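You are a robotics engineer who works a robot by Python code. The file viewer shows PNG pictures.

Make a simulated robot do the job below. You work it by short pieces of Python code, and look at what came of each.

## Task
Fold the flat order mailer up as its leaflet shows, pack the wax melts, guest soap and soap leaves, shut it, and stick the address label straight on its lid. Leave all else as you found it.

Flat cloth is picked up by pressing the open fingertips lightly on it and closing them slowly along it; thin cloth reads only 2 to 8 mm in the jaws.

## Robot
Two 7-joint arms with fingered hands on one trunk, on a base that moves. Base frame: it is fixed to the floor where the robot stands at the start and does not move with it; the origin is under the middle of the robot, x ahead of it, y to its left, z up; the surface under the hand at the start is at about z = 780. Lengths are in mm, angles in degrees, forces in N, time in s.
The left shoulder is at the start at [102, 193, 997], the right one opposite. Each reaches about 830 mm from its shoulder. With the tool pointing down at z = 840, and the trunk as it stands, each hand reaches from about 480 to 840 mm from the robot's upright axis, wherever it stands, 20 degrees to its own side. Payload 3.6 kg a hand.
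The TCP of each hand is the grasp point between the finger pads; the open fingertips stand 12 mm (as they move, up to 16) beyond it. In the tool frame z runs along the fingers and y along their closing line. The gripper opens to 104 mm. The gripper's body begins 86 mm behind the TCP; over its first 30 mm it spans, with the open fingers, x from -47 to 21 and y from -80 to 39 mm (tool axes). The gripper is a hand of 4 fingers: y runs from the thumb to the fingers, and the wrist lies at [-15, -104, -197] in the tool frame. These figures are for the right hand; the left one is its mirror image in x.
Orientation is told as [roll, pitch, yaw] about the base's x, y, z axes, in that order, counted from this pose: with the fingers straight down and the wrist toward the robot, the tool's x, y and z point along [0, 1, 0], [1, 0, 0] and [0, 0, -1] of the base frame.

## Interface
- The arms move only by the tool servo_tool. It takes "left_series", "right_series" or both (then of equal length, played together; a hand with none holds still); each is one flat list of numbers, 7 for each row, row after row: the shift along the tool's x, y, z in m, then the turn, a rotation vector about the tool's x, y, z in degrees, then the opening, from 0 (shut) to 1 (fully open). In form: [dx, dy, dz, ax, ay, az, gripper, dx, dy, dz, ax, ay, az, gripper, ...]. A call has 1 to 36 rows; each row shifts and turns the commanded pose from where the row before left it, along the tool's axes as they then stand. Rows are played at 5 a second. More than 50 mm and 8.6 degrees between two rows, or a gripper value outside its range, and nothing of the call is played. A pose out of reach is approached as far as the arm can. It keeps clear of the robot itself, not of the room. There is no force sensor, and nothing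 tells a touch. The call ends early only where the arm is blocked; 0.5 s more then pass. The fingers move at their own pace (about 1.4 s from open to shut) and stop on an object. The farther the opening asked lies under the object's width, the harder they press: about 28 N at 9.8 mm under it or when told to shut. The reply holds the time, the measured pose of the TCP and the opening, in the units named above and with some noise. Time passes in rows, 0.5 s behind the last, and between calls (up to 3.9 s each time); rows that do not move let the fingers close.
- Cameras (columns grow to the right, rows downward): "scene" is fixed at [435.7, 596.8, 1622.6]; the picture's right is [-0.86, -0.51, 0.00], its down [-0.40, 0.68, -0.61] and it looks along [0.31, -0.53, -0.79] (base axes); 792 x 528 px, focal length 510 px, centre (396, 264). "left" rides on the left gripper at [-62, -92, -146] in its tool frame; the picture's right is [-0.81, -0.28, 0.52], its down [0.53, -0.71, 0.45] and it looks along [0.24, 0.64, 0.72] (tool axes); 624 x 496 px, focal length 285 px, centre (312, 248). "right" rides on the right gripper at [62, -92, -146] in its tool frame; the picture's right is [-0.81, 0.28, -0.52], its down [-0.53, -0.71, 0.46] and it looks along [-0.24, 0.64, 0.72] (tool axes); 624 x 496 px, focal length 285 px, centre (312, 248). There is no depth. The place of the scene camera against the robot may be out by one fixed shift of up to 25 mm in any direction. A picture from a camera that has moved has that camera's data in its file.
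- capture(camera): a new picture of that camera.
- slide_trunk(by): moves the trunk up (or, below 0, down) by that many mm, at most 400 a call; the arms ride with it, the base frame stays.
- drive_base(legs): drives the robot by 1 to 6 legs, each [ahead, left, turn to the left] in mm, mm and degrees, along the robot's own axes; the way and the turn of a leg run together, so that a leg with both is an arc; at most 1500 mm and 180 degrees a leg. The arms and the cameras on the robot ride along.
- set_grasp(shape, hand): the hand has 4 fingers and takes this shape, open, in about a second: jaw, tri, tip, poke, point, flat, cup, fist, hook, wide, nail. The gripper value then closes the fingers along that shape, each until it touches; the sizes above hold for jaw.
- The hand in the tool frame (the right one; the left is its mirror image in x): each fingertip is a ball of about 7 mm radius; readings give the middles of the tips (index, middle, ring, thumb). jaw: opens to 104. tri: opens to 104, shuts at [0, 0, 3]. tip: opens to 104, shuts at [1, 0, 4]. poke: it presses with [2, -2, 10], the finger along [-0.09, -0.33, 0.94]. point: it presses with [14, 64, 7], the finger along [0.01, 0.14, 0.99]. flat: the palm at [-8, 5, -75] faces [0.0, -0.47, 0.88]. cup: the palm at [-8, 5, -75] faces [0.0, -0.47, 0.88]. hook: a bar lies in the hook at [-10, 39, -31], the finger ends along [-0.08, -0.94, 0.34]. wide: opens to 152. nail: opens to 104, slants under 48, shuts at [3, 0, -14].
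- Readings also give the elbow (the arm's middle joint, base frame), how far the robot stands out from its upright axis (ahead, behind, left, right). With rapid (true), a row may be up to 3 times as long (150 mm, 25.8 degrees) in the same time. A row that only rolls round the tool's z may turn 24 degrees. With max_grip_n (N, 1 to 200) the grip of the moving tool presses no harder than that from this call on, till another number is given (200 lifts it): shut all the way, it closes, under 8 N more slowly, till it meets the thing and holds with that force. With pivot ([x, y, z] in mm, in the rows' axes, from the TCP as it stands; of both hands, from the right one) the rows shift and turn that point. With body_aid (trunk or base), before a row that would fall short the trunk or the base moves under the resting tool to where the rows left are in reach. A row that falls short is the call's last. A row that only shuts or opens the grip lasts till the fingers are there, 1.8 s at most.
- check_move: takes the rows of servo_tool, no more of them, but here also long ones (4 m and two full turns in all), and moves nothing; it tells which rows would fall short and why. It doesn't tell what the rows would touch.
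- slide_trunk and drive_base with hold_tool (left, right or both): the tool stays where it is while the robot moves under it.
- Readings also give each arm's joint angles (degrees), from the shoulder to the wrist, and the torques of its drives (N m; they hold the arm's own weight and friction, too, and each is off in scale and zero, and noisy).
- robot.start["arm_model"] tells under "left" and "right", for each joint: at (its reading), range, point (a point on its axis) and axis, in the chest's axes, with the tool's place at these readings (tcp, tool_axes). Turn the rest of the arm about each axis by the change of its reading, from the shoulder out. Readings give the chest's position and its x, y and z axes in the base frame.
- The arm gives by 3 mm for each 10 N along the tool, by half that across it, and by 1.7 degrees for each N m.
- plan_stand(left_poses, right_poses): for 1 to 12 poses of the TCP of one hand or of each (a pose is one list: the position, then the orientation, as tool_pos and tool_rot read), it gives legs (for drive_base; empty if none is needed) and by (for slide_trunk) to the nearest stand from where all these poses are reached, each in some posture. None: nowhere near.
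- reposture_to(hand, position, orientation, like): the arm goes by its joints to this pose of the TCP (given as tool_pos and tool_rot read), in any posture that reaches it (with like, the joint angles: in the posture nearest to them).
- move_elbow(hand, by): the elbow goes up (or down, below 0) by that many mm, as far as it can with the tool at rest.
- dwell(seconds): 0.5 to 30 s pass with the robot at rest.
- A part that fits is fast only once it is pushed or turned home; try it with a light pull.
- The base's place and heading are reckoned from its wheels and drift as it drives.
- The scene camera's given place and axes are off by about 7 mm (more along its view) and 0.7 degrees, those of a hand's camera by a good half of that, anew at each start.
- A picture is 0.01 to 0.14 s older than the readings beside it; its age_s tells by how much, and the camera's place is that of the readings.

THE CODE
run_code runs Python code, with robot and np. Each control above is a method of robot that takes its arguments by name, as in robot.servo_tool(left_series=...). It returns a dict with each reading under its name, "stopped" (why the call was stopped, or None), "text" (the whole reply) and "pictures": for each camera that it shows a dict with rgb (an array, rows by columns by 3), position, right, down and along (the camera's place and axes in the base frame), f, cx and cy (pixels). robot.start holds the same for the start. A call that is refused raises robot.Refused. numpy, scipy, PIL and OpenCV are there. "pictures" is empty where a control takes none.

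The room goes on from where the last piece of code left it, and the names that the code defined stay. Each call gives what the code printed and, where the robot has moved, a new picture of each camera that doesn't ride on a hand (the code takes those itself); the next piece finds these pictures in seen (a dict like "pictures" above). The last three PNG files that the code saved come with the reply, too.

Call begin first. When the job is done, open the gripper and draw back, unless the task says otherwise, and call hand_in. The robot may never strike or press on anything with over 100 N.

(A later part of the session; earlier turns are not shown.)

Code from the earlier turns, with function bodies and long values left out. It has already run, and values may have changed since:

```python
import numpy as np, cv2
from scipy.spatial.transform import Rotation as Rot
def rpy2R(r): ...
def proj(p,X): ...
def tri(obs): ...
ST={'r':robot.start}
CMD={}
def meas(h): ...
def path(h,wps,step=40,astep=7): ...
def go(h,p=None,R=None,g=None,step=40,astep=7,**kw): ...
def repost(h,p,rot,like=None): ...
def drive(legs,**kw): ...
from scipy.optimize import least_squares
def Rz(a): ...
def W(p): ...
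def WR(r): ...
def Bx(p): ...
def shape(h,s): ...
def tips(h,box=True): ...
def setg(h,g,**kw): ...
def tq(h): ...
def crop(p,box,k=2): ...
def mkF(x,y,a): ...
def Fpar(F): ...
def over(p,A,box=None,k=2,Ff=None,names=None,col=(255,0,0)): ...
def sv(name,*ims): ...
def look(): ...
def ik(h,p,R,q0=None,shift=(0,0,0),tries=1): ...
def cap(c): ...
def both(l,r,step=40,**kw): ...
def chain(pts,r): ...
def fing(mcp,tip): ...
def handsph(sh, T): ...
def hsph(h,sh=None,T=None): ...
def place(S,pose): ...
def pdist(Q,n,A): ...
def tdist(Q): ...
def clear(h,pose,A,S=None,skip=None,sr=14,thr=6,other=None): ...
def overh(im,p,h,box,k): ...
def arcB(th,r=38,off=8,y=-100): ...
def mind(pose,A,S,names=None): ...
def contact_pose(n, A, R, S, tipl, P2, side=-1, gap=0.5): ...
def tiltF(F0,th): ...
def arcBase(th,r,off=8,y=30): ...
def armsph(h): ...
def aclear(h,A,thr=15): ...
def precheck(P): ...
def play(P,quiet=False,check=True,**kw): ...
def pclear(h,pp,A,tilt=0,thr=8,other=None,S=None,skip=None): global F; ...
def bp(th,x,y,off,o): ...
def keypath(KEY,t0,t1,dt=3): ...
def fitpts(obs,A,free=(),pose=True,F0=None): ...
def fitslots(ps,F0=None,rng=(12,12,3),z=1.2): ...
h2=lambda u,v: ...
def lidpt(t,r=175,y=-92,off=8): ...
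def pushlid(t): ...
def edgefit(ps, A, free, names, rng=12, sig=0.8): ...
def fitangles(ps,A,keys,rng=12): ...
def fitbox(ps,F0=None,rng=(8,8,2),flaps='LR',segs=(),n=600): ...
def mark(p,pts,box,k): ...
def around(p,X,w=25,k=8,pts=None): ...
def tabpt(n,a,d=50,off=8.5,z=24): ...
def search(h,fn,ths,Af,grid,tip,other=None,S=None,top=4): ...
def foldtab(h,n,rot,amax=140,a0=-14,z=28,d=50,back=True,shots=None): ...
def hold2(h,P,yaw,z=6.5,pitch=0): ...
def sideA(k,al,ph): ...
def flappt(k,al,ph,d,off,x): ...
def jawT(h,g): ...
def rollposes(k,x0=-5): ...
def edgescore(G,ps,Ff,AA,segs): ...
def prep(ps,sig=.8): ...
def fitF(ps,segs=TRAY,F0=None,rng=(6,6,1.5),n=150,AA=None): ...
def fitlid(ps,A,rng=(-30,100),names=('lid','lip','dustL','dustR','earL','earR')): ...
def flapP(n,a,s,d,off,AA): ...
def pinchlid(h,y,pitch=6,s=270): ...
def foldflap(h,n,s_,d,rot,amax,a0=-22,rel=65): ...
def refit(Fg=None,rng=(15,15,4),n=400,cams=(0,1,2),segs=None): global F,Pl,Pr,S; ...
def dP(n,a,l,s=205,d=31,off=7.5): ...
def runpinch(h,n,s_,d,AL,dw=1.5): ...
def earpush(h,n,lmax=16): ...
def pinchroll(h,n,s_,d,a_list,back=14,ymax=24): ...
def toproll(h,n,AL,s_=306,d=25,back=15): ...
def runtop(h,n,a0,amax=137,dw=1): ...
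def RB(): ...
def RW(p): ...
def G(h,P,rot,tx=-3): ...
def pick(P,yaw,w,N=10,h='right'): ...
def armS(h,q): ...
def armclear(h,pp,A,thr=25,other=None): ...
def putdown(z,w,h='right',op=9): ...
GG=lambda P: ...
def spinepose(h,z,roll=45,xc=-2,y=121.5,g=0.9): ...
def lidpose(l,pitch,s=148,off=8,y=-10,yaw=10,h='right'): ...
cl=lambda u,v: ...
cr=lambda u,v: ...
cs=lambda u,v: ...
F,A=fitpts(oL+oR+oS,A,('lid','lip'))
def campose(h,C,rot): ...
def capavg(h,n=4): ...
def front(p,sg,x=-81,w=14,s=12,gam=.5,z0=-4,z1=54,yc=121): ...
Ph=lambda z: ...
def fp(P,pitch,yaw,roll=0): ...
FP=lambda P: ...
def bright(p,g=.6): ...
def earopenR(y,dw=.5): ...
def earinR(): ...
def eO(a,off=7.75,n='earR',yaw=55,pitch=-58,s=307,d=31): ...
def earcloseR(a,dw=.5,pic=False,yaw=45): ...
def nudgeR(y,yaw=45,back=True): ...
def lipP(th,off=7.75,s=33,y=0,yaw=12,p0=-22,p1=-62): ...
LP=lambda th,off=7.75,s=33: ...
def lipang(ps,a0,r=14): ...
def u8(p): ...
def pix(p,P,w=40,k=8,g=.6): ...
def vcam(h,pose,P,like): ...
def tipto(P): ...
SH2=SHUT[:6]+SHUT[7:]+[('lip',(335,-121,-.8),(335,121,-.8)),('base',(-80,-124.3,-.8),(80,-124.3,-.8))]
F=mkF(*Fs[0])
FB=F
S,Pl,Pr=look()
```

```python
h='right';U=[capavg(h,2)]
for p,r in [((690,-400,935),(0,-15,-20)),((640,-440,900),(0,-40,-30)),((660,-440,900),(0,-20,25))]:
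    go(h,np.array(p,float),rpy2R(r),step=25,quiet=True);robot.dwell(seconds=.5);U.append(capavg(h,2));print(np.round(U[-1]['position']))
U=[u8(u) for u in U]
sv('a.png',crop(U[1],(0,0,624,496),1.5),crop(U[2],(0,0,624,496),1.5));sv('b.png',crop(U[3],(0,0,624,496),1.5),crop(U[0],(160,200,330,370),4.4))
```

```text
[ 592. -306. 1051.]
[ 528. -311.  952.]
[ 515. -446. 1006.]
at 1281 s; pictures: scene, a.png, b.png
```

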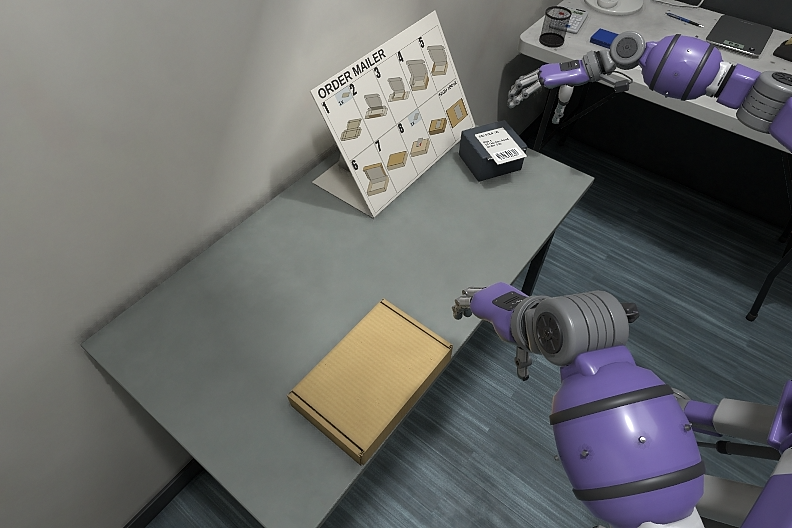

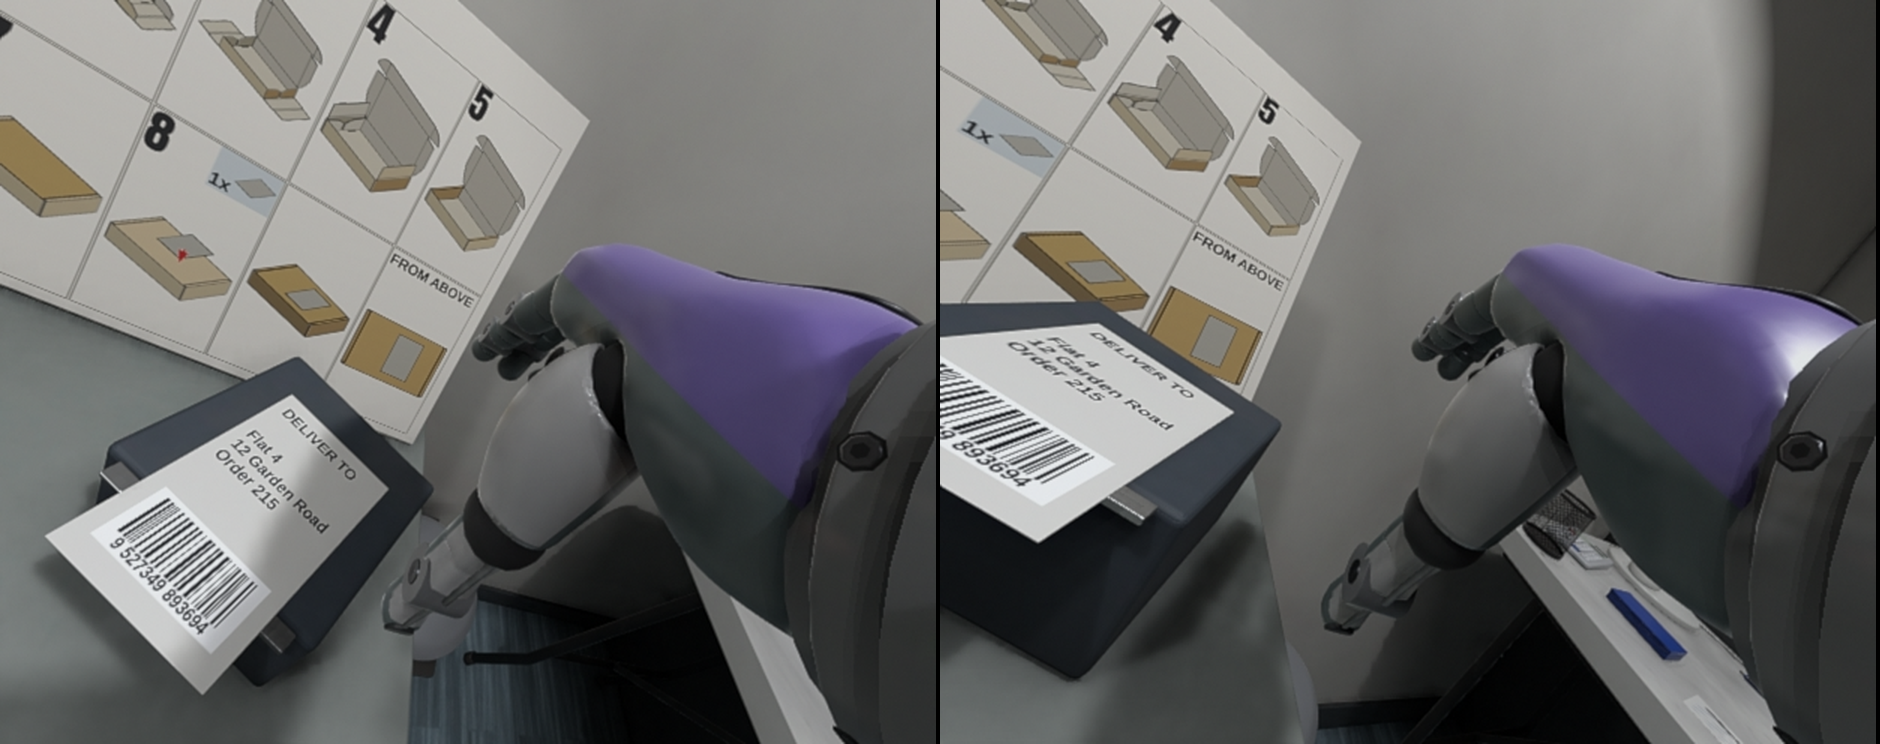

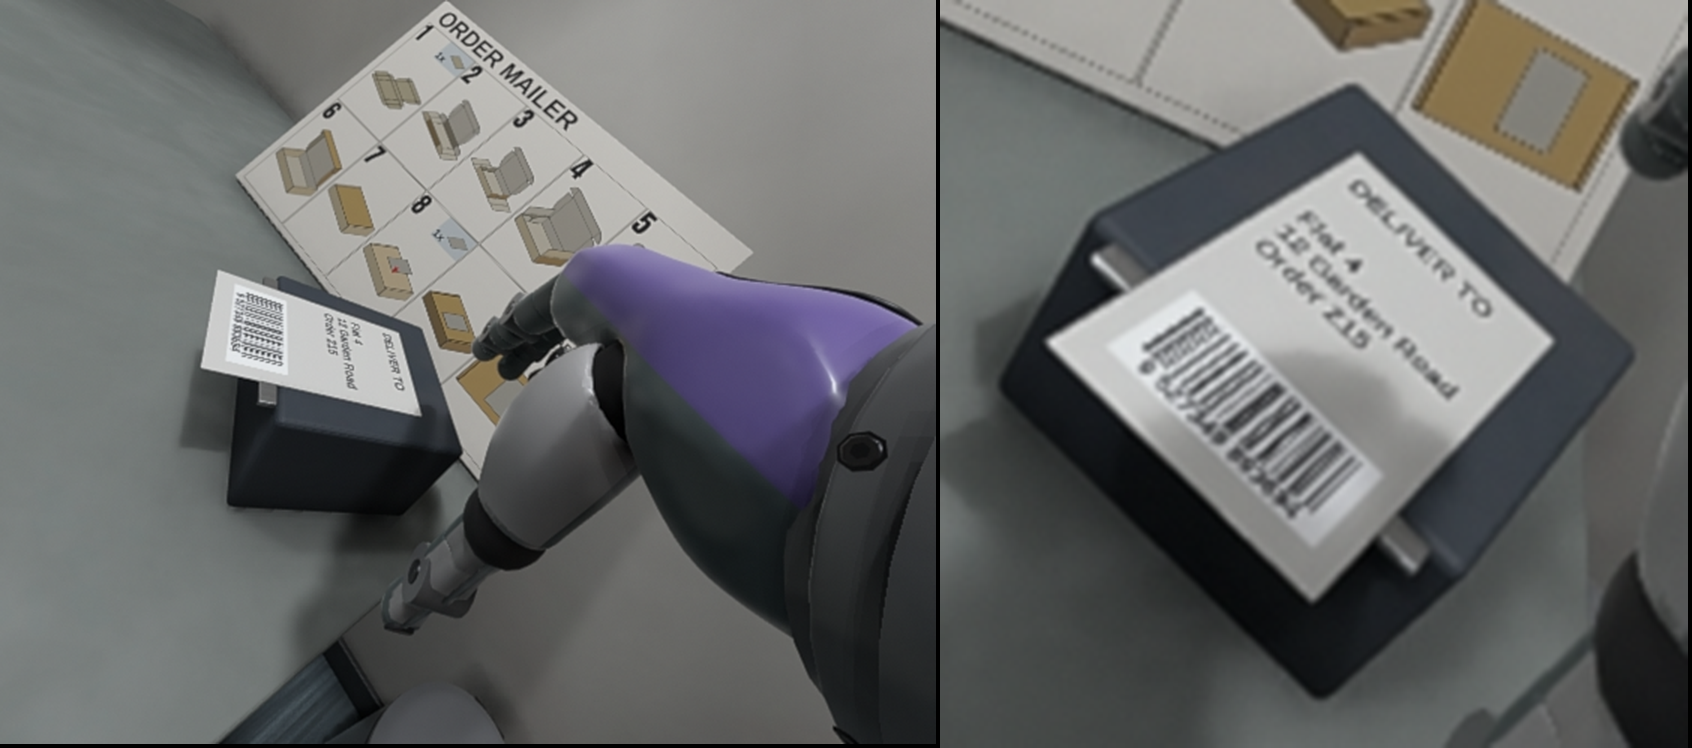

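```python
c0_=lambda u,v:(U[0],160+u/4.4,200+v/4.4);ck=lambda i,u,v:(U[i],u/1.5,v/1.5)
O={'FL':[c0_(106,342),ck(1,46,537),ck(3,218,270)],'FR':[c0_(371,602),ck(1,203,694),ck(2,96,542),ck(3,202,370)],
'BL':[c0_(419,152),ck(1,291,395),ck(2,161,323),ck(3,397,330)],'BR':[c0_(613,341),ck(1,388,490),ck(2,294,412),ck(3,421,416)],
'barL':[c0_(152,257),ck(1,102,474),ck(3,264,277)],'barR':[c0_(474,572),ck(1,281,652),ck(2,201,520),ck(3,259,403)],
'kFL':[c0_(155,215),ck(1,110,447),ck(3,280,277)],'kBL':[c0_(413,85),ck(1,299,357),ck(3,421,330)],'kBR':[c0_(693,352),ck(1,433,487),ck(2,340,425),ck(3,461,453)],'kFR':[ck(1,305,647),ck(2,243,522),ck(3,279,425)],'kFRb':[c0_(382,698),ck(1,260,686),ck(2,135,680),ck(3,228,504)]}
X={}
for k,o in O.items(): X[k],r=tri(o);print(k,X[k],r)
ex=(X['BL']+X['BR']-X['FL']-X['FR'])/2;ey=(X['FL']+X['BL']-X['FR']-X['BR'])/2
print(np.linalg.norm(ex),np.linalg.norm(ey),ex,ey,np.degrees(np.arctan2(ex[1],ex[0])),np.degrees(np.arctan2(-ey[0],ey[1])))
LF=((X['FL']+X['FR'])/2,Rz(np.degrees(np.arctan2(ex[1],ex[0]))))
for k in X: print(k,LF[1].T@(X[k]-LF[0]))
```

```text
FL [ 671.4 -279.   855.5] [[0.9, -0.3], [1.8, -3.0], [-2.8, 0.3]]
FR [ 625.2 -338.7  854.1] [[0.2, -0.7], [0.9, -3.9], [3.9, 0.5], [-4.1, 0.2]]
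BL [ 759.4 -348.4  857.2] [[0.2, 0.1], [0.6, -1.1], [0.3, -0.8], [-1.3, 0.7]]
BR [ 713.7 -408.6  855.6] [[0.1, -0.0], [0.3, -1.8], [1.3, 0.2], [-2.0, 0.5]]
barL [ 697.7 -284.9  854.2] [[0.7, 0.1], [1.0, -2.4], [-1.9, 0.3]]
barR [ 636.9 -363.   853.2] [[-0.2, -0.7], [0.6, -2.4], [2.9, 0.0], [-3.2, 0.6]]
kFL [ 711.  -283.7  852.7] [[0.2, 0.4], [2.4, -2.4], [-1.9, -0.1]]
kBL [ 795.7 -350.   851.2] [[0.5, -0.2], [0.2, -0.7], [-1.0, 0.4]]
kBR [ 722.7 -440.7  852. ] [[0.0, -0.1], [-0.4, -0.6], [1.0, -0.6], [-1.0, 0.8]]
kFR [ 639.6 -375.   850.7] [[3.9, -3.4], [-1.5, 0.9], [-3.2, -0.3]]
kFRb [ 638.4 -374.9  782.2] [[-0.3, 0.2], [-0.4, -2.2], [4.2, -2.7], [-2.8, 1.0]]
112.5048743154023 75.56304417860645 [ 88.3 -69.7   1.6] [45.9 60.   1.5] -38.290826435672834 -37.442262095976275
FL [-0.4 37.8  0.7]
FR [  0.4 -37.8  -0.7]
BL [111.7  37.8   2.4]
BR [113.2 -37.8   0.8]
barL [24.  49.4 -0.6]
barR [ 24.6 -49.6  -1.6]
kFL [33.7 58.6 -2.1]
kBL [141.3  59.1  -3.6]
kBR [140.2 -57.4  -2.8]
kFR [ 34.2 -57.3  -4.1]
kFRb [ 33.1 -58.  -72.6]
at 1281 s; pictures: none, as the robot has not moved
```

```python
LF=(np.array([648.3,-308.9,855.]),Rz(-38.1))
def LW(p): return LF[0]+LF[1]@np.asarray(p,float)
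def LB(p): return LF[1].T@(np.asarray(p,float)-LF[0])
go('right',np.array([520,-480,980.]),rpy2R([0,-10,10]),step=30,quiet=True)
shape('left','tri')
for g in (0.3,0.):
    setg('left',g);ST['r']=robot.dwell(seconds=.6);print(g,ST['r']['left_fingertips'],ST['r']['left_gripper_width'])
setg('left',.3)
for hh in ('left','right'):
  for sh in [(0,0,0),(0,-100,0),(-10,-180,0),(0,100,0)]:
    R=LF[1]@rpy2R([0,-64,0]);o=[]
    for x in (12,-50):
        q,e,m=ik(hh,LW([x,0,0]),R,shift=sh,q0=[70,40,-70,110,-40,-60,100]);o.append('%d/%d %s'%(e,m,np.round(q).astype(int)))
    print(hh,sh,*o)
```

```text
0.3 [[-8.9, 22.0, 4.1], [8.0, 22.6, 2.9], [25.6, -7.1, -55.8], [0.1, -22.7, 3.4]] 32.5
0.0 [[-7.9, 1.9, 3.6], [8.8, 0.4, 3.2], [24.3, -5.7, -63.0], [-0.2, -1.2, 1.1]] 0.0
left (0, 0, 0) 0/17 [ 88  -5 -78  52 -77 -33 130] 0/28 [ 79   6 -74  75 -67 -36 110]
left (0, -100, 0) 0/35 [ 78  12 -67  74 -76 -27 120] 0/43 [ 69  20 -62  91 -69 -27 106]
left (-10, -180, 0) 0/45 [ 72  22 -57  82 -84 -19 127] 0/47 [ 68  33 -61  97 -75 -25 119]
left (0, 100, 0) 30/0 [ 95 -23 -90  27 -71 -33 141] 0/8 [ 88 -15 -84  47 -70 -40 125]
right (0, 0, 0) 0/42 [ 65  20 -45  84 -64 -69  89] 0/39 [ 56  17 -43  95 -70 -72  83]
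right (0, -100, 0) 0/29 [ 66   6 -48  78 -72 -74  86] 0/27 [ 60   5 -51  87 -76 -80  81]
right (-10, -180, 0) 0/19 [ 74  -3 -58  65 -69 -83  90] 0/17 [ 68  -5 -60  73 -74 -89  85]
right (0, 100, 0) 0/52 [ 66  32 -45  82 -58 -63  97] 0/47 [ 56  31 -40  96 -62 -67  89]
at 1292 s; pictures: scene
```

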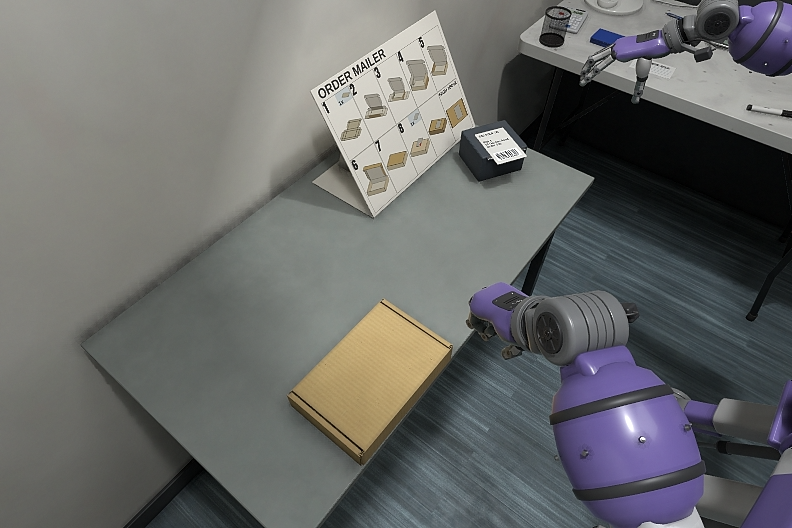

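```python
h='right';shape(h,'tri');setg(h,.3)
RG=LF[1]@rpy2R([0,-68,0]);PIN=np.array([0,0,3.])
def gp(P,R=None): R=RG if R is None else R;return LW(P)-R@PIN,R
ST_=hsph(h,'tri');
pp=path(h,[(LW([-70,-20,90]),LF[1]@rpy2R([0,-45,10])),gp([-45,0,35]),gp([-35,0,0])],step=22)
print(pclear(h,pp+[gp([16,0,0])],A,S=ST_,thr=25),armclear(h,pp+[gp([16,0,0])],A,thr=30));print(precheck({h:pp+path(h,[gp([16,0,0])])[-1:]})[:150])
Pl=cap('left')
for p,r in [((620,-150,940),(0,0,-60)),((620,-150,940),(0,-10,-50)),((640,-150,930),(0,-10,-60))]:
    pose=(np.array(p,float),rpy2R(r));print(vcam('left',pose,Bx(LW([10,0,0])),Pl)[0],'%d/%d'%ik('left',*pose)[1:],clear('left',pose,A,thr=60,other=place(ST_,gp([16,0,0]))))
```

```text
{'table': (14, 16)} ({'table': (7, 16)}, 18)
every row is in reach
right fingertips at the last pose, as now bent (base frame): [[673.0, -318.0, 876.0], [662.0, -332.0, 876.0], [600.0, -304.0, 87
[351. 192.] 0/37 {}
[388. 205.] 0/44 {}
[376. 204.] 0/41 {}
at 1297 s; pictures: scene
```

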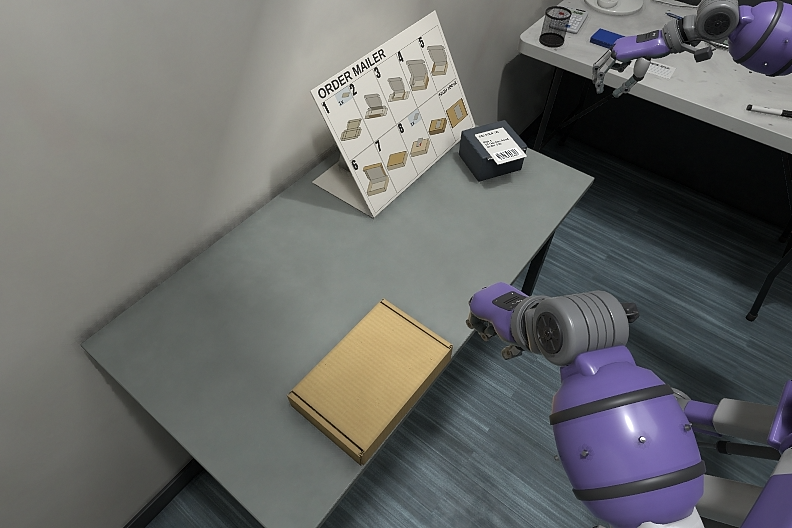

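```python
RG=LF[1]@rpy2R([0,-66,0])
pp=path(h,[(LW([-70,-20,90]),LF[1]@rpy2R([0,-45,10])),gp([-45,0,35]),gp([-30,0,0])],step=22);play({h:pp})
go('left',np.array([690,-160,915.]),rpy2R([0,-12,-62]),step=30);robot.dwell(seconds=.5)
Pl=u8(capavg('left',3));Pr=u8(capavg(h,3));S=cap('scene');print([LB(t) for t in tips(h,False)])
LC=[LW(p) for p in [(0,37.8,0),(0,-37.8,0),(112.5,-37.8,1),(112.5,37.8,1)]]
def ovl(p,box,k,C=None,hh='right'):
    im=mark(p,[(t,7) for t in tips(hh,False)[[0,1,3]]],box,k);uv=(proj(p,np.array(LC if C is None else C))-box[:2])*k-.5
    cv2.polylines(im,[np.round(uv*8).astype(np.int32)],True,(255,0,0),1,cv2.LINE_AA,3);return im
sv('a.png',ovl(Pl,(280,100,600,400),2.6),ovl(bright(Pr,.8),(120,120,440,420),2.6))
```

```text
right pos [ 623.6 -288.4  858. ] rot [ -0.3 -66.  -37.9] w 29.0 err [1.1 0.3 1.8] aerr [-0.1  0.1 -0.1] q [  97.5   29.8 -101.    91.3  -33.3 -103.3  109.8]
left pos [ 691.3 -161.1  915.1] rot [  0.1 -11.8 -61.9] w 31.5 err [ 1.3 -1.1  0.1] aerr [0.2 0.  0.1] q [114.8  10.5 -70.1  50.4  88.5 -52.3 -22.2]
[array([-17.5,   8.4,  21.9]), array([-18.1,  -9.9,  22.1]), array([-84. , -25.9,  18.9]), array([-36.8,  -0.4, -19.5])]
at 1306 s; pictures: scene, a.png
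```

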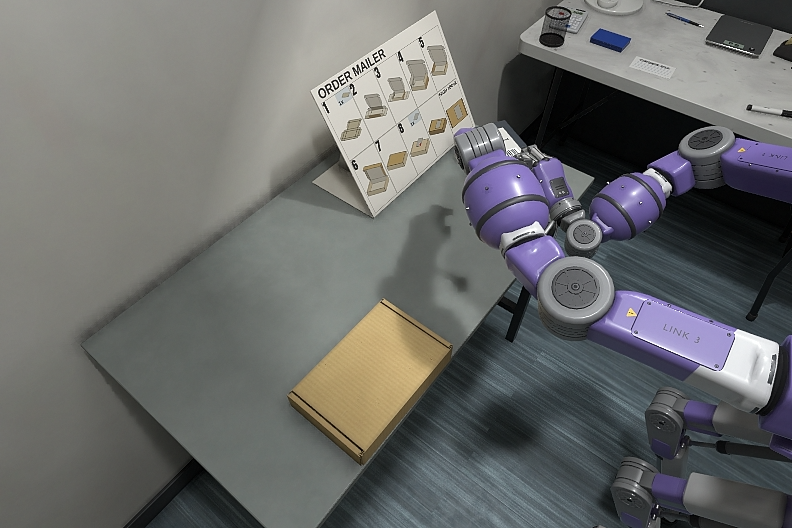

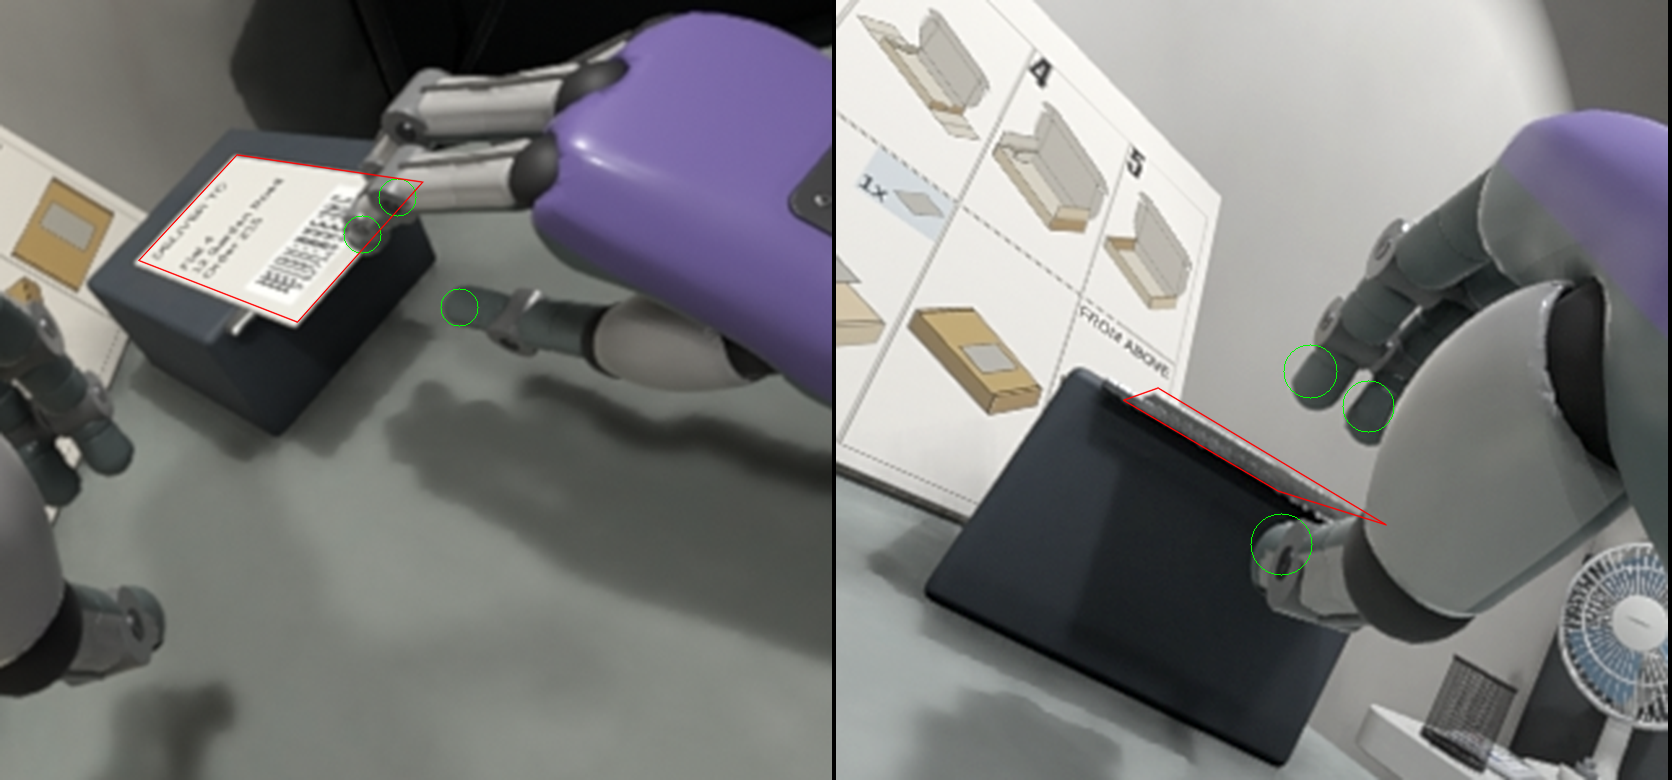

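```python
go(h,*gp([12,0,-1]),step=6,quiet=True);ST['r']=robot.dwell(seconds=.5);T=np.array([LB(t) for t in tips(h,False)]);print(T)
setg(h,.1);ST['r']=robot.dwell(seconds=.5);print(np.array([LB(t) for t in tips(h,False)]))
Pl=u8(capavg('left',2));Pr=u8(capavg(h,2))
sv('a.png',ovl(Pl,(300,120,500,300),4.2),ovl(bright(Pr,.8),(200,180,400,380),3.8))
```

```text
[[ 21.2   9.   19.5]
 [ 20.5  -9.3  19.7]
 [-45.3 -25.3  16.5]
 [  1.8   0.2 -21.9]]
[[ 17.    8.5  10.6]
 [ 16.5  -9.4   9.7]
 [-45.2 -25.4  16.5]
 [  5.7  -0.4 -12.6]]
at 1310 s; pictures: scene, a.png
```

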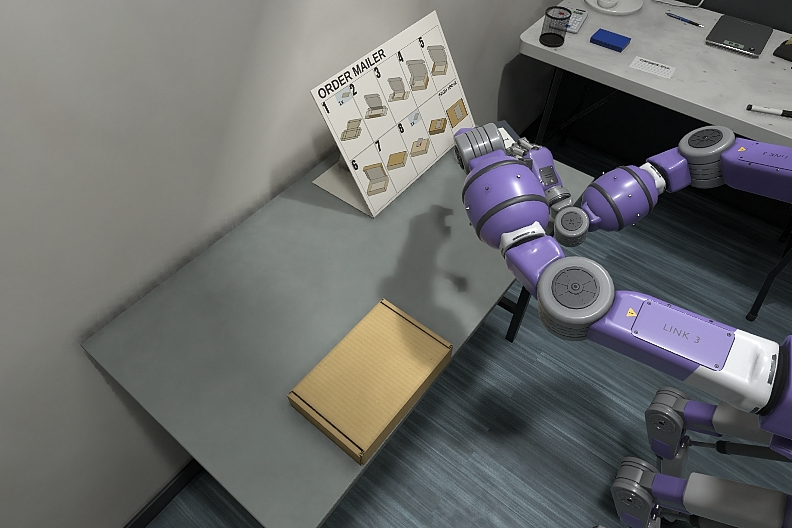

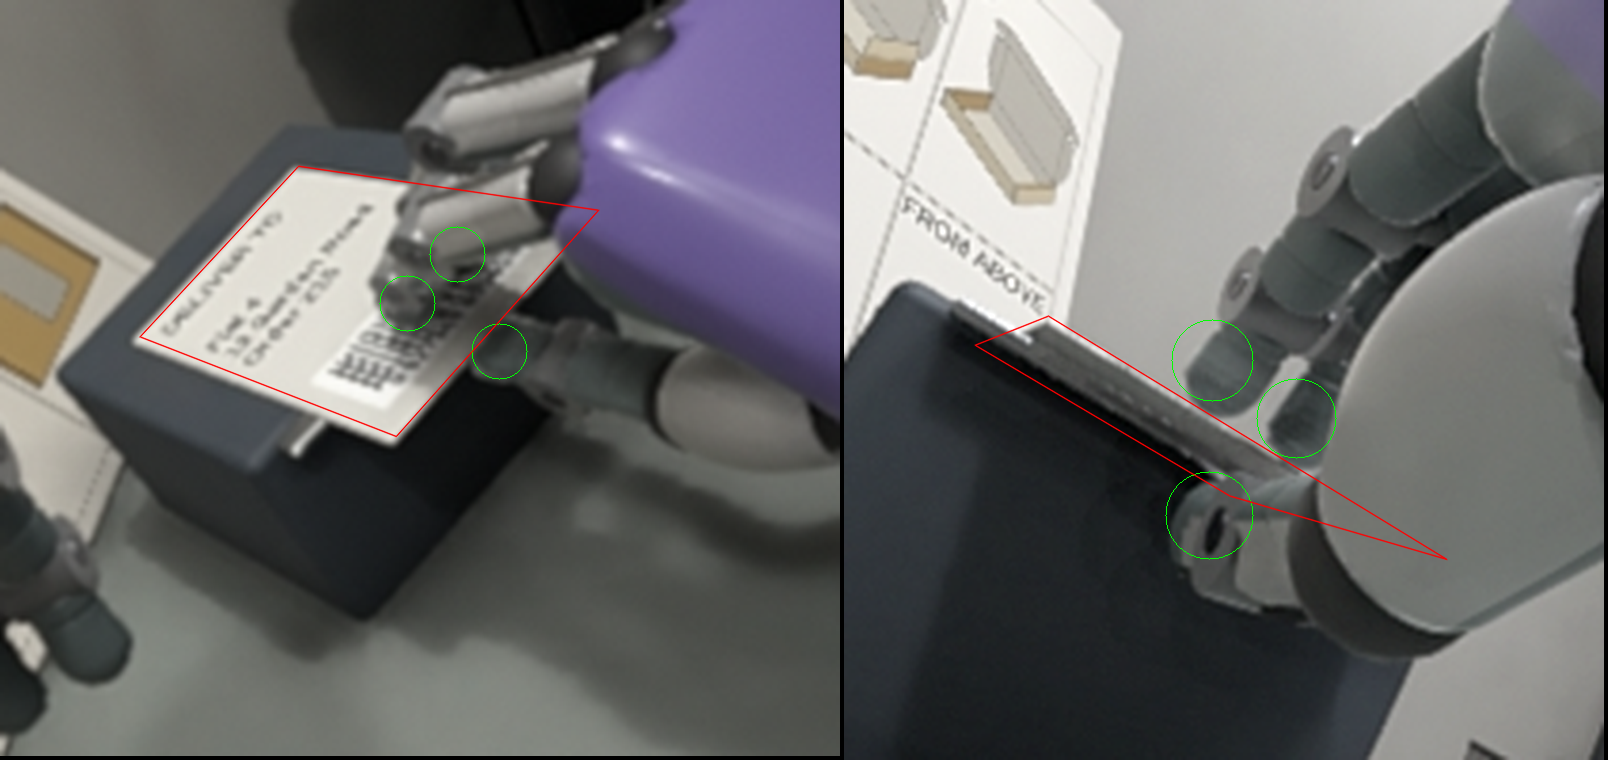

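```python
go(h,*gp([17,0,1]),step=2,quiet=True);ST['r']=robot.dwell(seconds=.5);print(np.array([LB(t) for t in tips(h,False)]))
setg(h,0.,max_grip_n=12);ST['r']=robot.dwell(seconds=.8);print(np.array([LB(t) for t in tips(h,False)]),ST['r']['right_fingertips'],ST['r']['right_gripper_width'])
Pl=u8(capavg('left',2));Pr=u8(capavg(h,2))
sv('a.png',ovl(Pl,(300,120,500,300),4.2),ovl(bright(Pr,.8),(200,180,400,380),3.8))
```

```text
[[ 22.5   8.6  11.8]
 [ 21.9  -9.3  10.9]
 [-39.8 -25.4  17.7]
 [ 11.1  -0.3 -11.4]]
[[ 20.3   9.7   4.8]
 [ 20.1  -8.9   6.7]
 [-46.9 -25.1  22.5]
 [ 13.    0.2  -5. ]] [[9.8, 4.8, 4.7], [-8.9, 6.5, 3.8], [-25.1, -6.2, -63.9], [0.3, -7.1, 2.0]] 0.0
at 1313 s; pictures: scene, a.png
```

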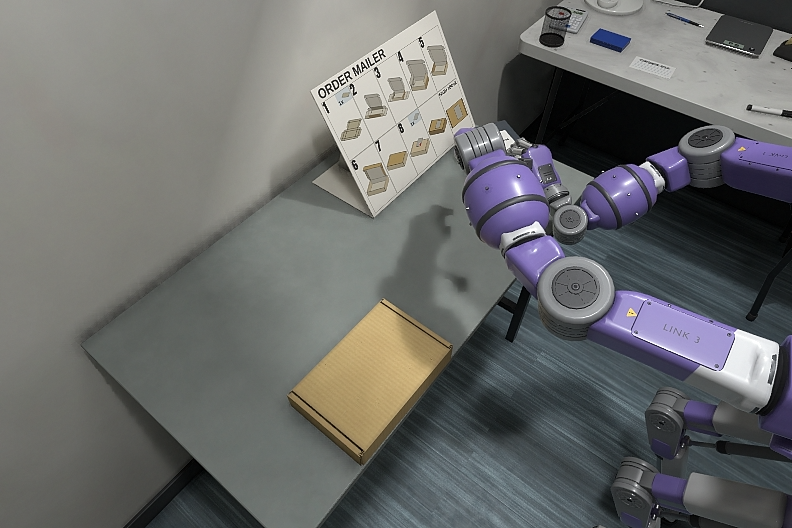

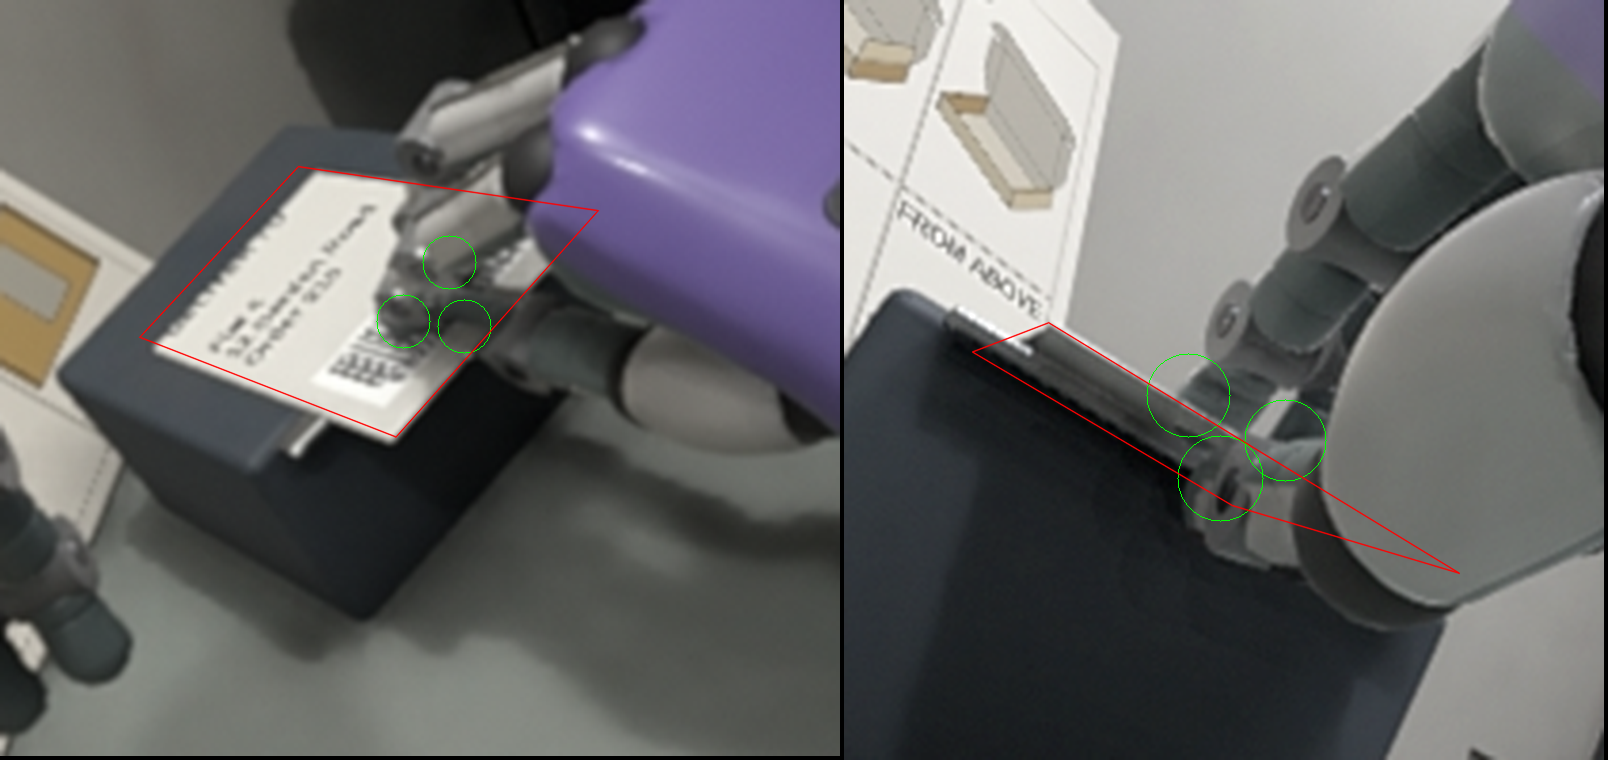

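```python
t0=tq(h);ims=[]
for P in ([16,0,10],[12,0,32],[5,0,62]):
    go(h,*gp(P),step=4,quiet=True);ST['r']=robot.dwell(seconds=.5);print(tq(h)-t0,ST['r']['right_fingertips'])
    Pl=u8(capavg('left',2));ims.append(crop(Pl,(290,80,510,300),2.8))
Pr=u8(capavg(h,2))
sv('a.png',*ims);sv('b.png',crop(bright(Pr,.8),(0,0,624,496),1.5))
```

```text
[ 0.5  0.9  0.5 -0.8 -0.3 -0.2  0.1] [[9.8, 4.8, 4.7], [-8.9, 5.3, 3.0], [-24.7, -4.9, -65.1], [0.3, -7.1, 2.0]]
[ 0.4  1.   1.4 -0.9 -0.4 -0.2  0.1] [[9.8, 4.8, 4.7], [-8.9, 5.3, 3.0], [-24.7, -4.9, -65.1], [0.5, -6.0, 1.3]]
[ 0.7  0.5  1.6 -0.7 -0.5 -0.2  0.1] [[9.8, 4.8, 4.7], [-8.9, 5.3, 3.0], [-25.4, -3.9, -65.0], [0.5, -6.0, 1.3]]
at 1319 s; pictures: scene, a.png, b.png
```

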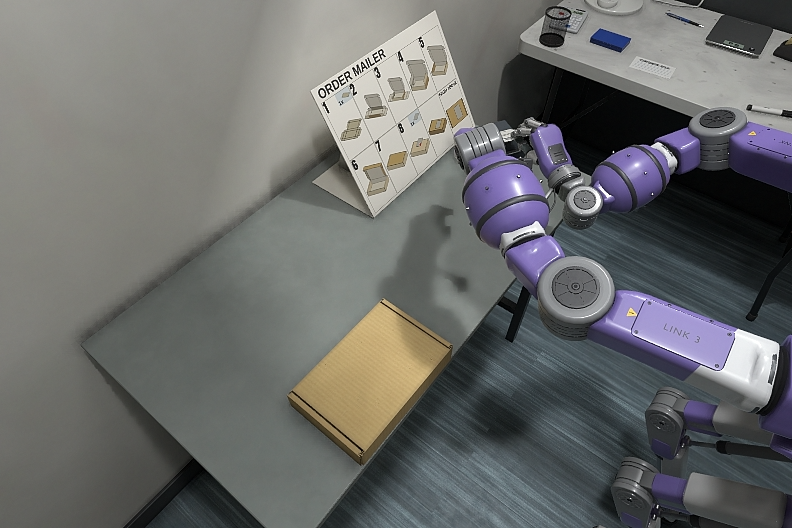

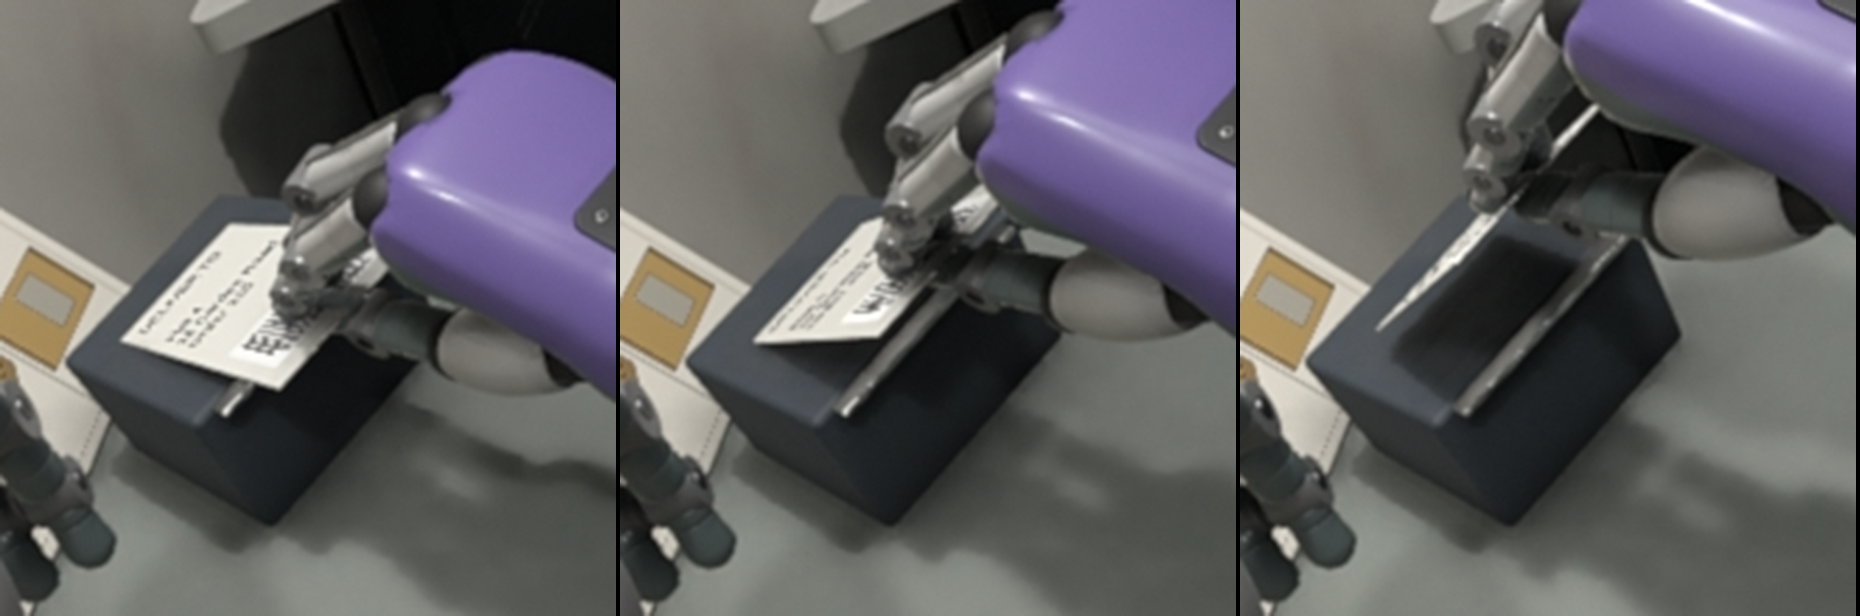

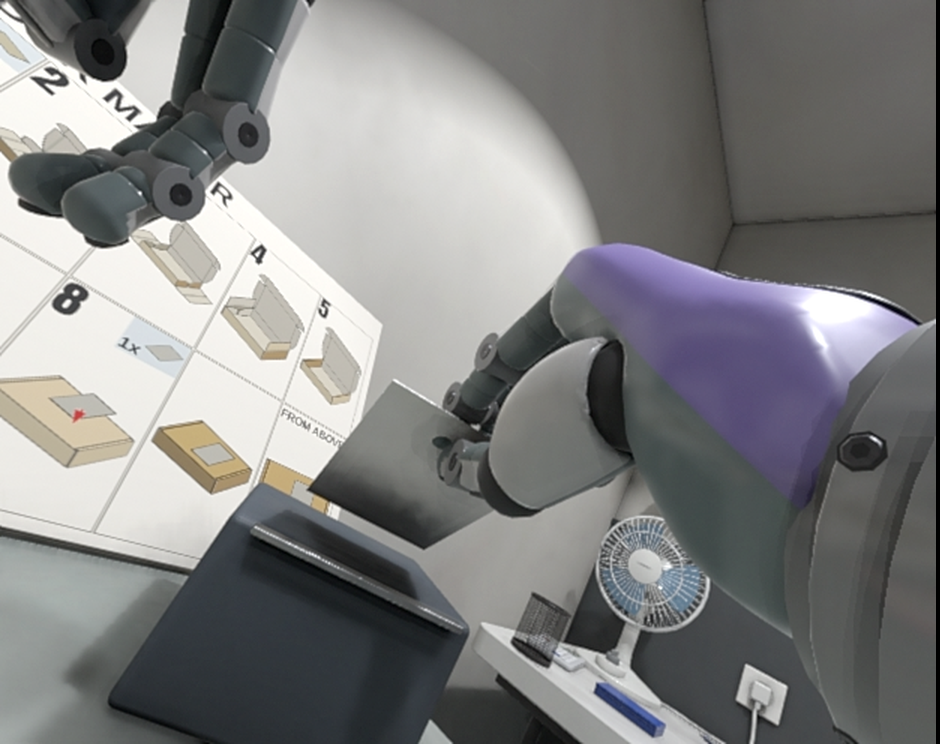

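```python
go(h,*gp([0,0,85]),step=6,quiet=True)
go('left',np.array([600,20,990.]),rpy2R([0,-5,-55]),step=25,quiet=True)
RH=rpy2R([0,-66,-12]);pp=path(h,[(np.array([575,-270,935.]),RH)],step=10,astep=3);print(armclear(h,pp,A));play({h:pp})
print(ST['r']['right_fingertips'])
Pl=cap('left');cen=meas(h)[0]+meas(h)[1]@[0,-5,45]
for p,r in [((680,-130,985),(0,0,-75)),((690,-120,975),(0,0,-65)),((690,-110,975),(0,-5,-70))]:
    pose=(np.array(p,float),rpy2R(r));print(vcam('left',pose,Bx(cen),Pl),'%d/%d'%ik('left',*pose)[1:],clear('left',pose,A,thr=80,other=place(hsph(h),meas(h))))
```

```text
({}, 23)
right pos [ 573.1 -268.7  935.6] rot [ -0.8 -65.9 -11.3] w 1.0 err [-1.9  1.3  0.6] aerr [-0.3  0.2 -0. ] q [ 106.5   52.9 -105.4  121.6  -40.5  -83.7  110.1]
[[8.7, 3.6, 3.2], [-8.9, 5.3, 3.0], [-25.4, -3.9, -65.0], [0.5, -6.0, 1.3]]
(array([400., 177.]), array([ -11.6, -348.6,  363.2])) 0/12 {}
(array([435., 158.]), array([ -12.6, -355.2,  353.2])) 0/26 {}
(array([423., 162.]), array([ -16.2, -324.4,  344.2])) 0/31 {}
at 1325 s; pictures: scene
```

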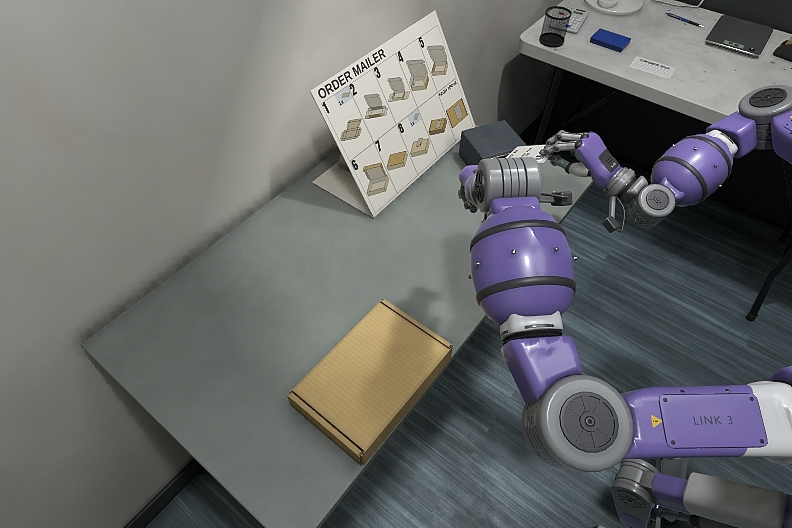

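```python
drive([[-11,395,0]]);print(ST['r']['right_fingertips'])
go('left',W([-10,170,150]),WR([0,-5,-50]),step=25);robot.dwell(seconds=.5)
S,Pl,Pr=look()
Fs=[Fpar(fitF([v],SH2,F0=FB,rng=(10,10,2),n=300)) for v in (Pl,S)]
F=mkF(*Fs[0])
sv('a.png',over(Pl,A,None,1.5,names=['lip','lid','sideL','sideR']),crop(Pr,(0,0,624,496),1.5))
```

```text
[38.1, 389.1, -7.2] None
left pos [639.5 427.9 989.8] rot [  0.   -4.9 -54.9] w 31.5 err [0. 0. 0.] aerr [0. 0. 0.] q [120.   45.6 -69.3  94.3  88.6 -66.5   0.6]
right pos [612.8 138.8 935.4] rot [ -1.1 -66.1 -11.2] w 0.3 err [0. 0. 0.] aerr [0. 0. 0.] q [ 106.5   52.9 -105.3  121.6  -40.5  -83.8  110. ]
[[8.7, 3.6, 3.2], [-7.8, 5.2, 2.5], [-25.4, -3.9, -65.0], [0.5, -6.0, 1.3]]
left pos [669.3 459.  928. ] rot [ -0.1  -5.1 -58.4] w 31.5 err [-2.9 -0.5 -2. ] aerr [-0.1  0.   0.3] q [112.2  46.3 -68.3  85.6  92.1 -62.3 -15.8]
tray [656.  286.7  -8.9] -125
tray [656.6 289.   -8.6] -127
at 1330 s; pictures: scene, a.png
```

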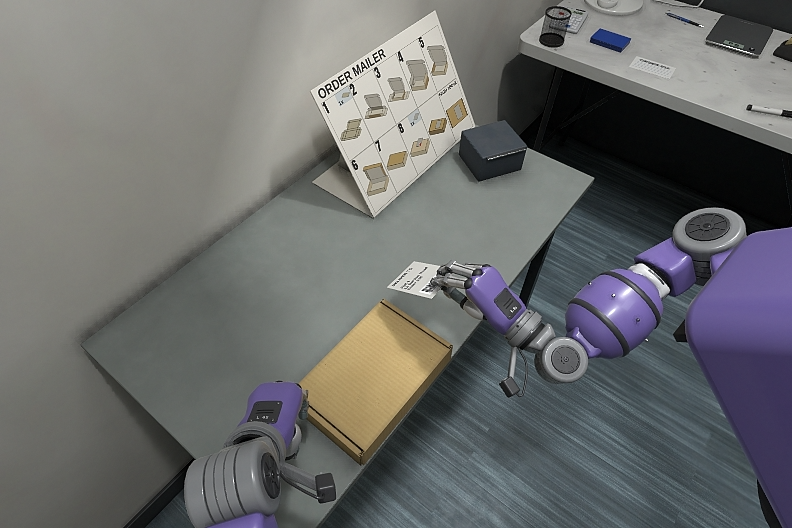

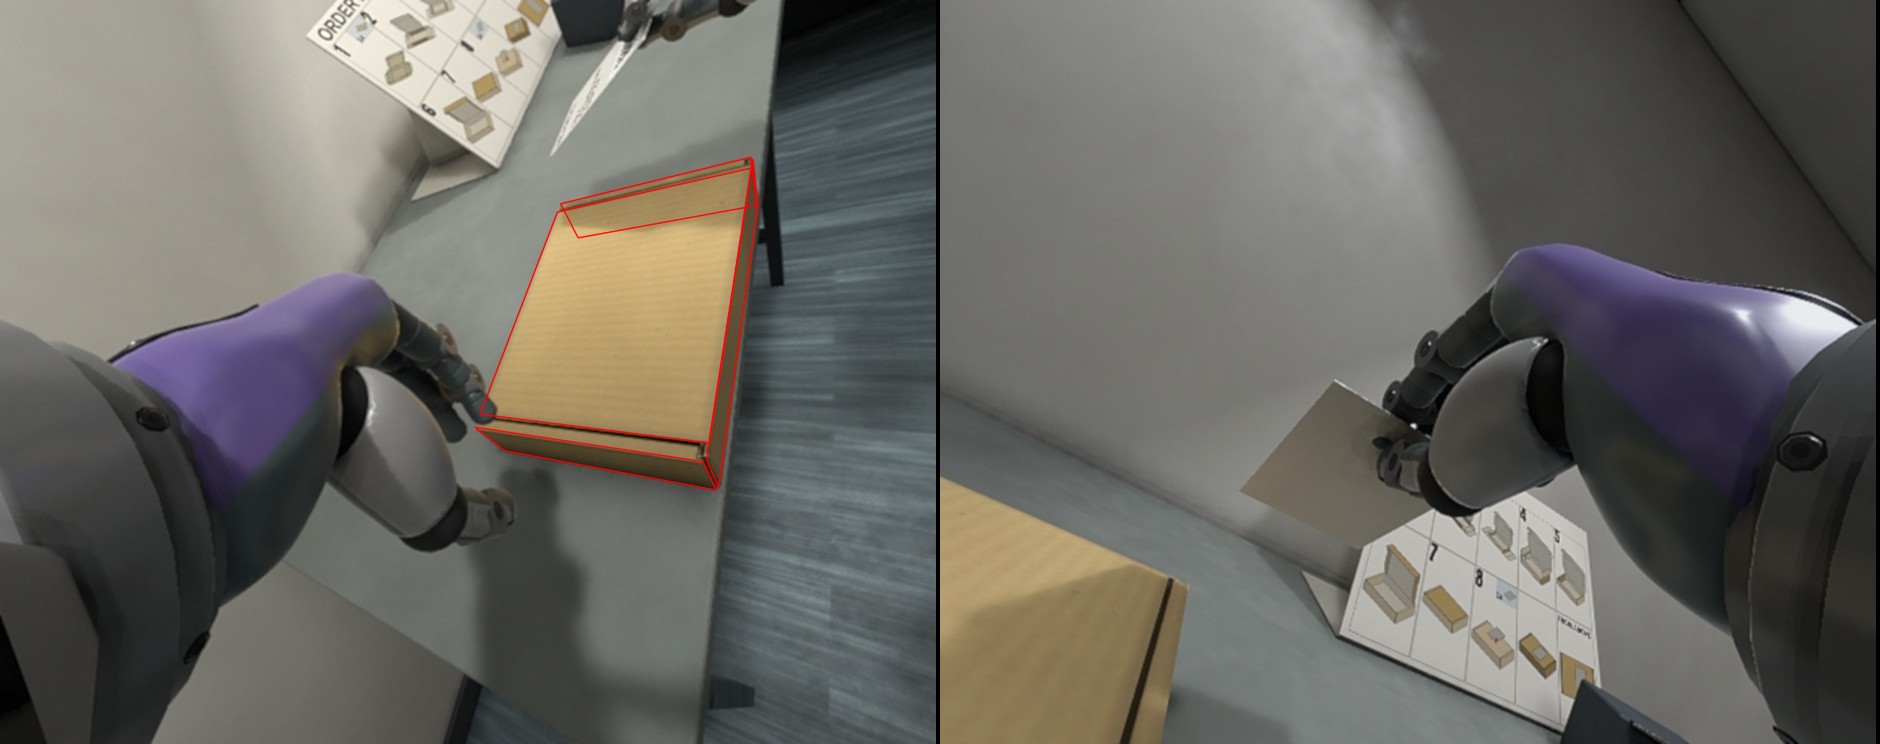

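```python
LP4={'FL':(0,37.8,0),'FR':(0,-37.8,0),'BR':(112.5,-37.8,0),'BL':(112.5,37.8,0)};LQ=np.array(list(LP4.values()),float)
def lab(x): return np.array(x[:3]),Rot.from_euler('xyz',x[3:],degrees=True).as_matrix()   # in box frame
def labW(x,P): t,R=lab(x);return (np.asarray(P,float)@R.T+t)@F[1].T+F[0]
def fitlab(obs,x0):
    s=least_squares(lambda x:np.concatenate([proj(p,labW(x,LP4[n]))-uv for p,n,uv in obs]+[(x-x0)*.01]),x0);print(s.x,np.round(s.fun[:-6],1));return s.x
def inhand(x):
    t,R=lab(x);p,Rm=meas(h);return Rm.T@(W(t)-p),Rm.T@F[1]@R
def predlab(IH,pose=None):
    p,Rm=(pose or meas(h))[:2];return np.r_[Bx(p+Rm@IH[0]),Rot.from_matrix(F[1].T@Rm@IH[1]).as_euler('xyz',degrees=True)]
def ovlab(p,x,w=70,k=5,g=1):
    uv=proj(p,labW(x,LQ));c=uv.mean(0).astype(int);box=(c[0]-w,c[1]-w,c[0]+w,c[1]+w);im=crop(bright(p,g) if g!=1 else p,box,k)
    cv2.polylines(im,[np.round(((uv-box[:2])*k-.5)*8).astype(np.int32)],True,(255,0,0),1,cv2.LINE_AA,3);return im
obs=[(Pr,'FL',(396/1.5,381/1.5)),(Pr,'BL',(301/1.5,491/1.5)),(Pr,'BR',(416/1.5,548/1.5)),(S,'BL',(386.5,287)),(S,'BR',(413.5,262)),(S,'FL',(432,298.5)),(Pl,'BL',(550/1.5,157/1.5))]
x0=np.r_[Bx(meas(h)[0])+[-10,0,5],0,30,0];xl=fitlab(obs,x0);IH=inhand(xl);print(Bx(meas(h)[0]),IH[0],IH[1].round(3))
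sv('a.png',ovlab(Pr,xl,g=.7,k=4),ovlab(S,xl,40,7),ovlab(Pl,xl,k=4))
```

```text
[ -30.  -153.5  161.4   -1.1   31.8   -1.6] [-0.3  0.4 -1.2 -1.   0.4  0.1  1.8 -0.2  1.6 -0.7  0.  -1.5 -0.4  0.8]
[ -19.4 -153.4  155.6] [ -0.7   1.  -12. ] [[ 0.   1.   0. ]
 [-0.1 -0.   1. ]
 [ 1.  -0.   0.1]]
at 1330 s; pictures: a.png
```

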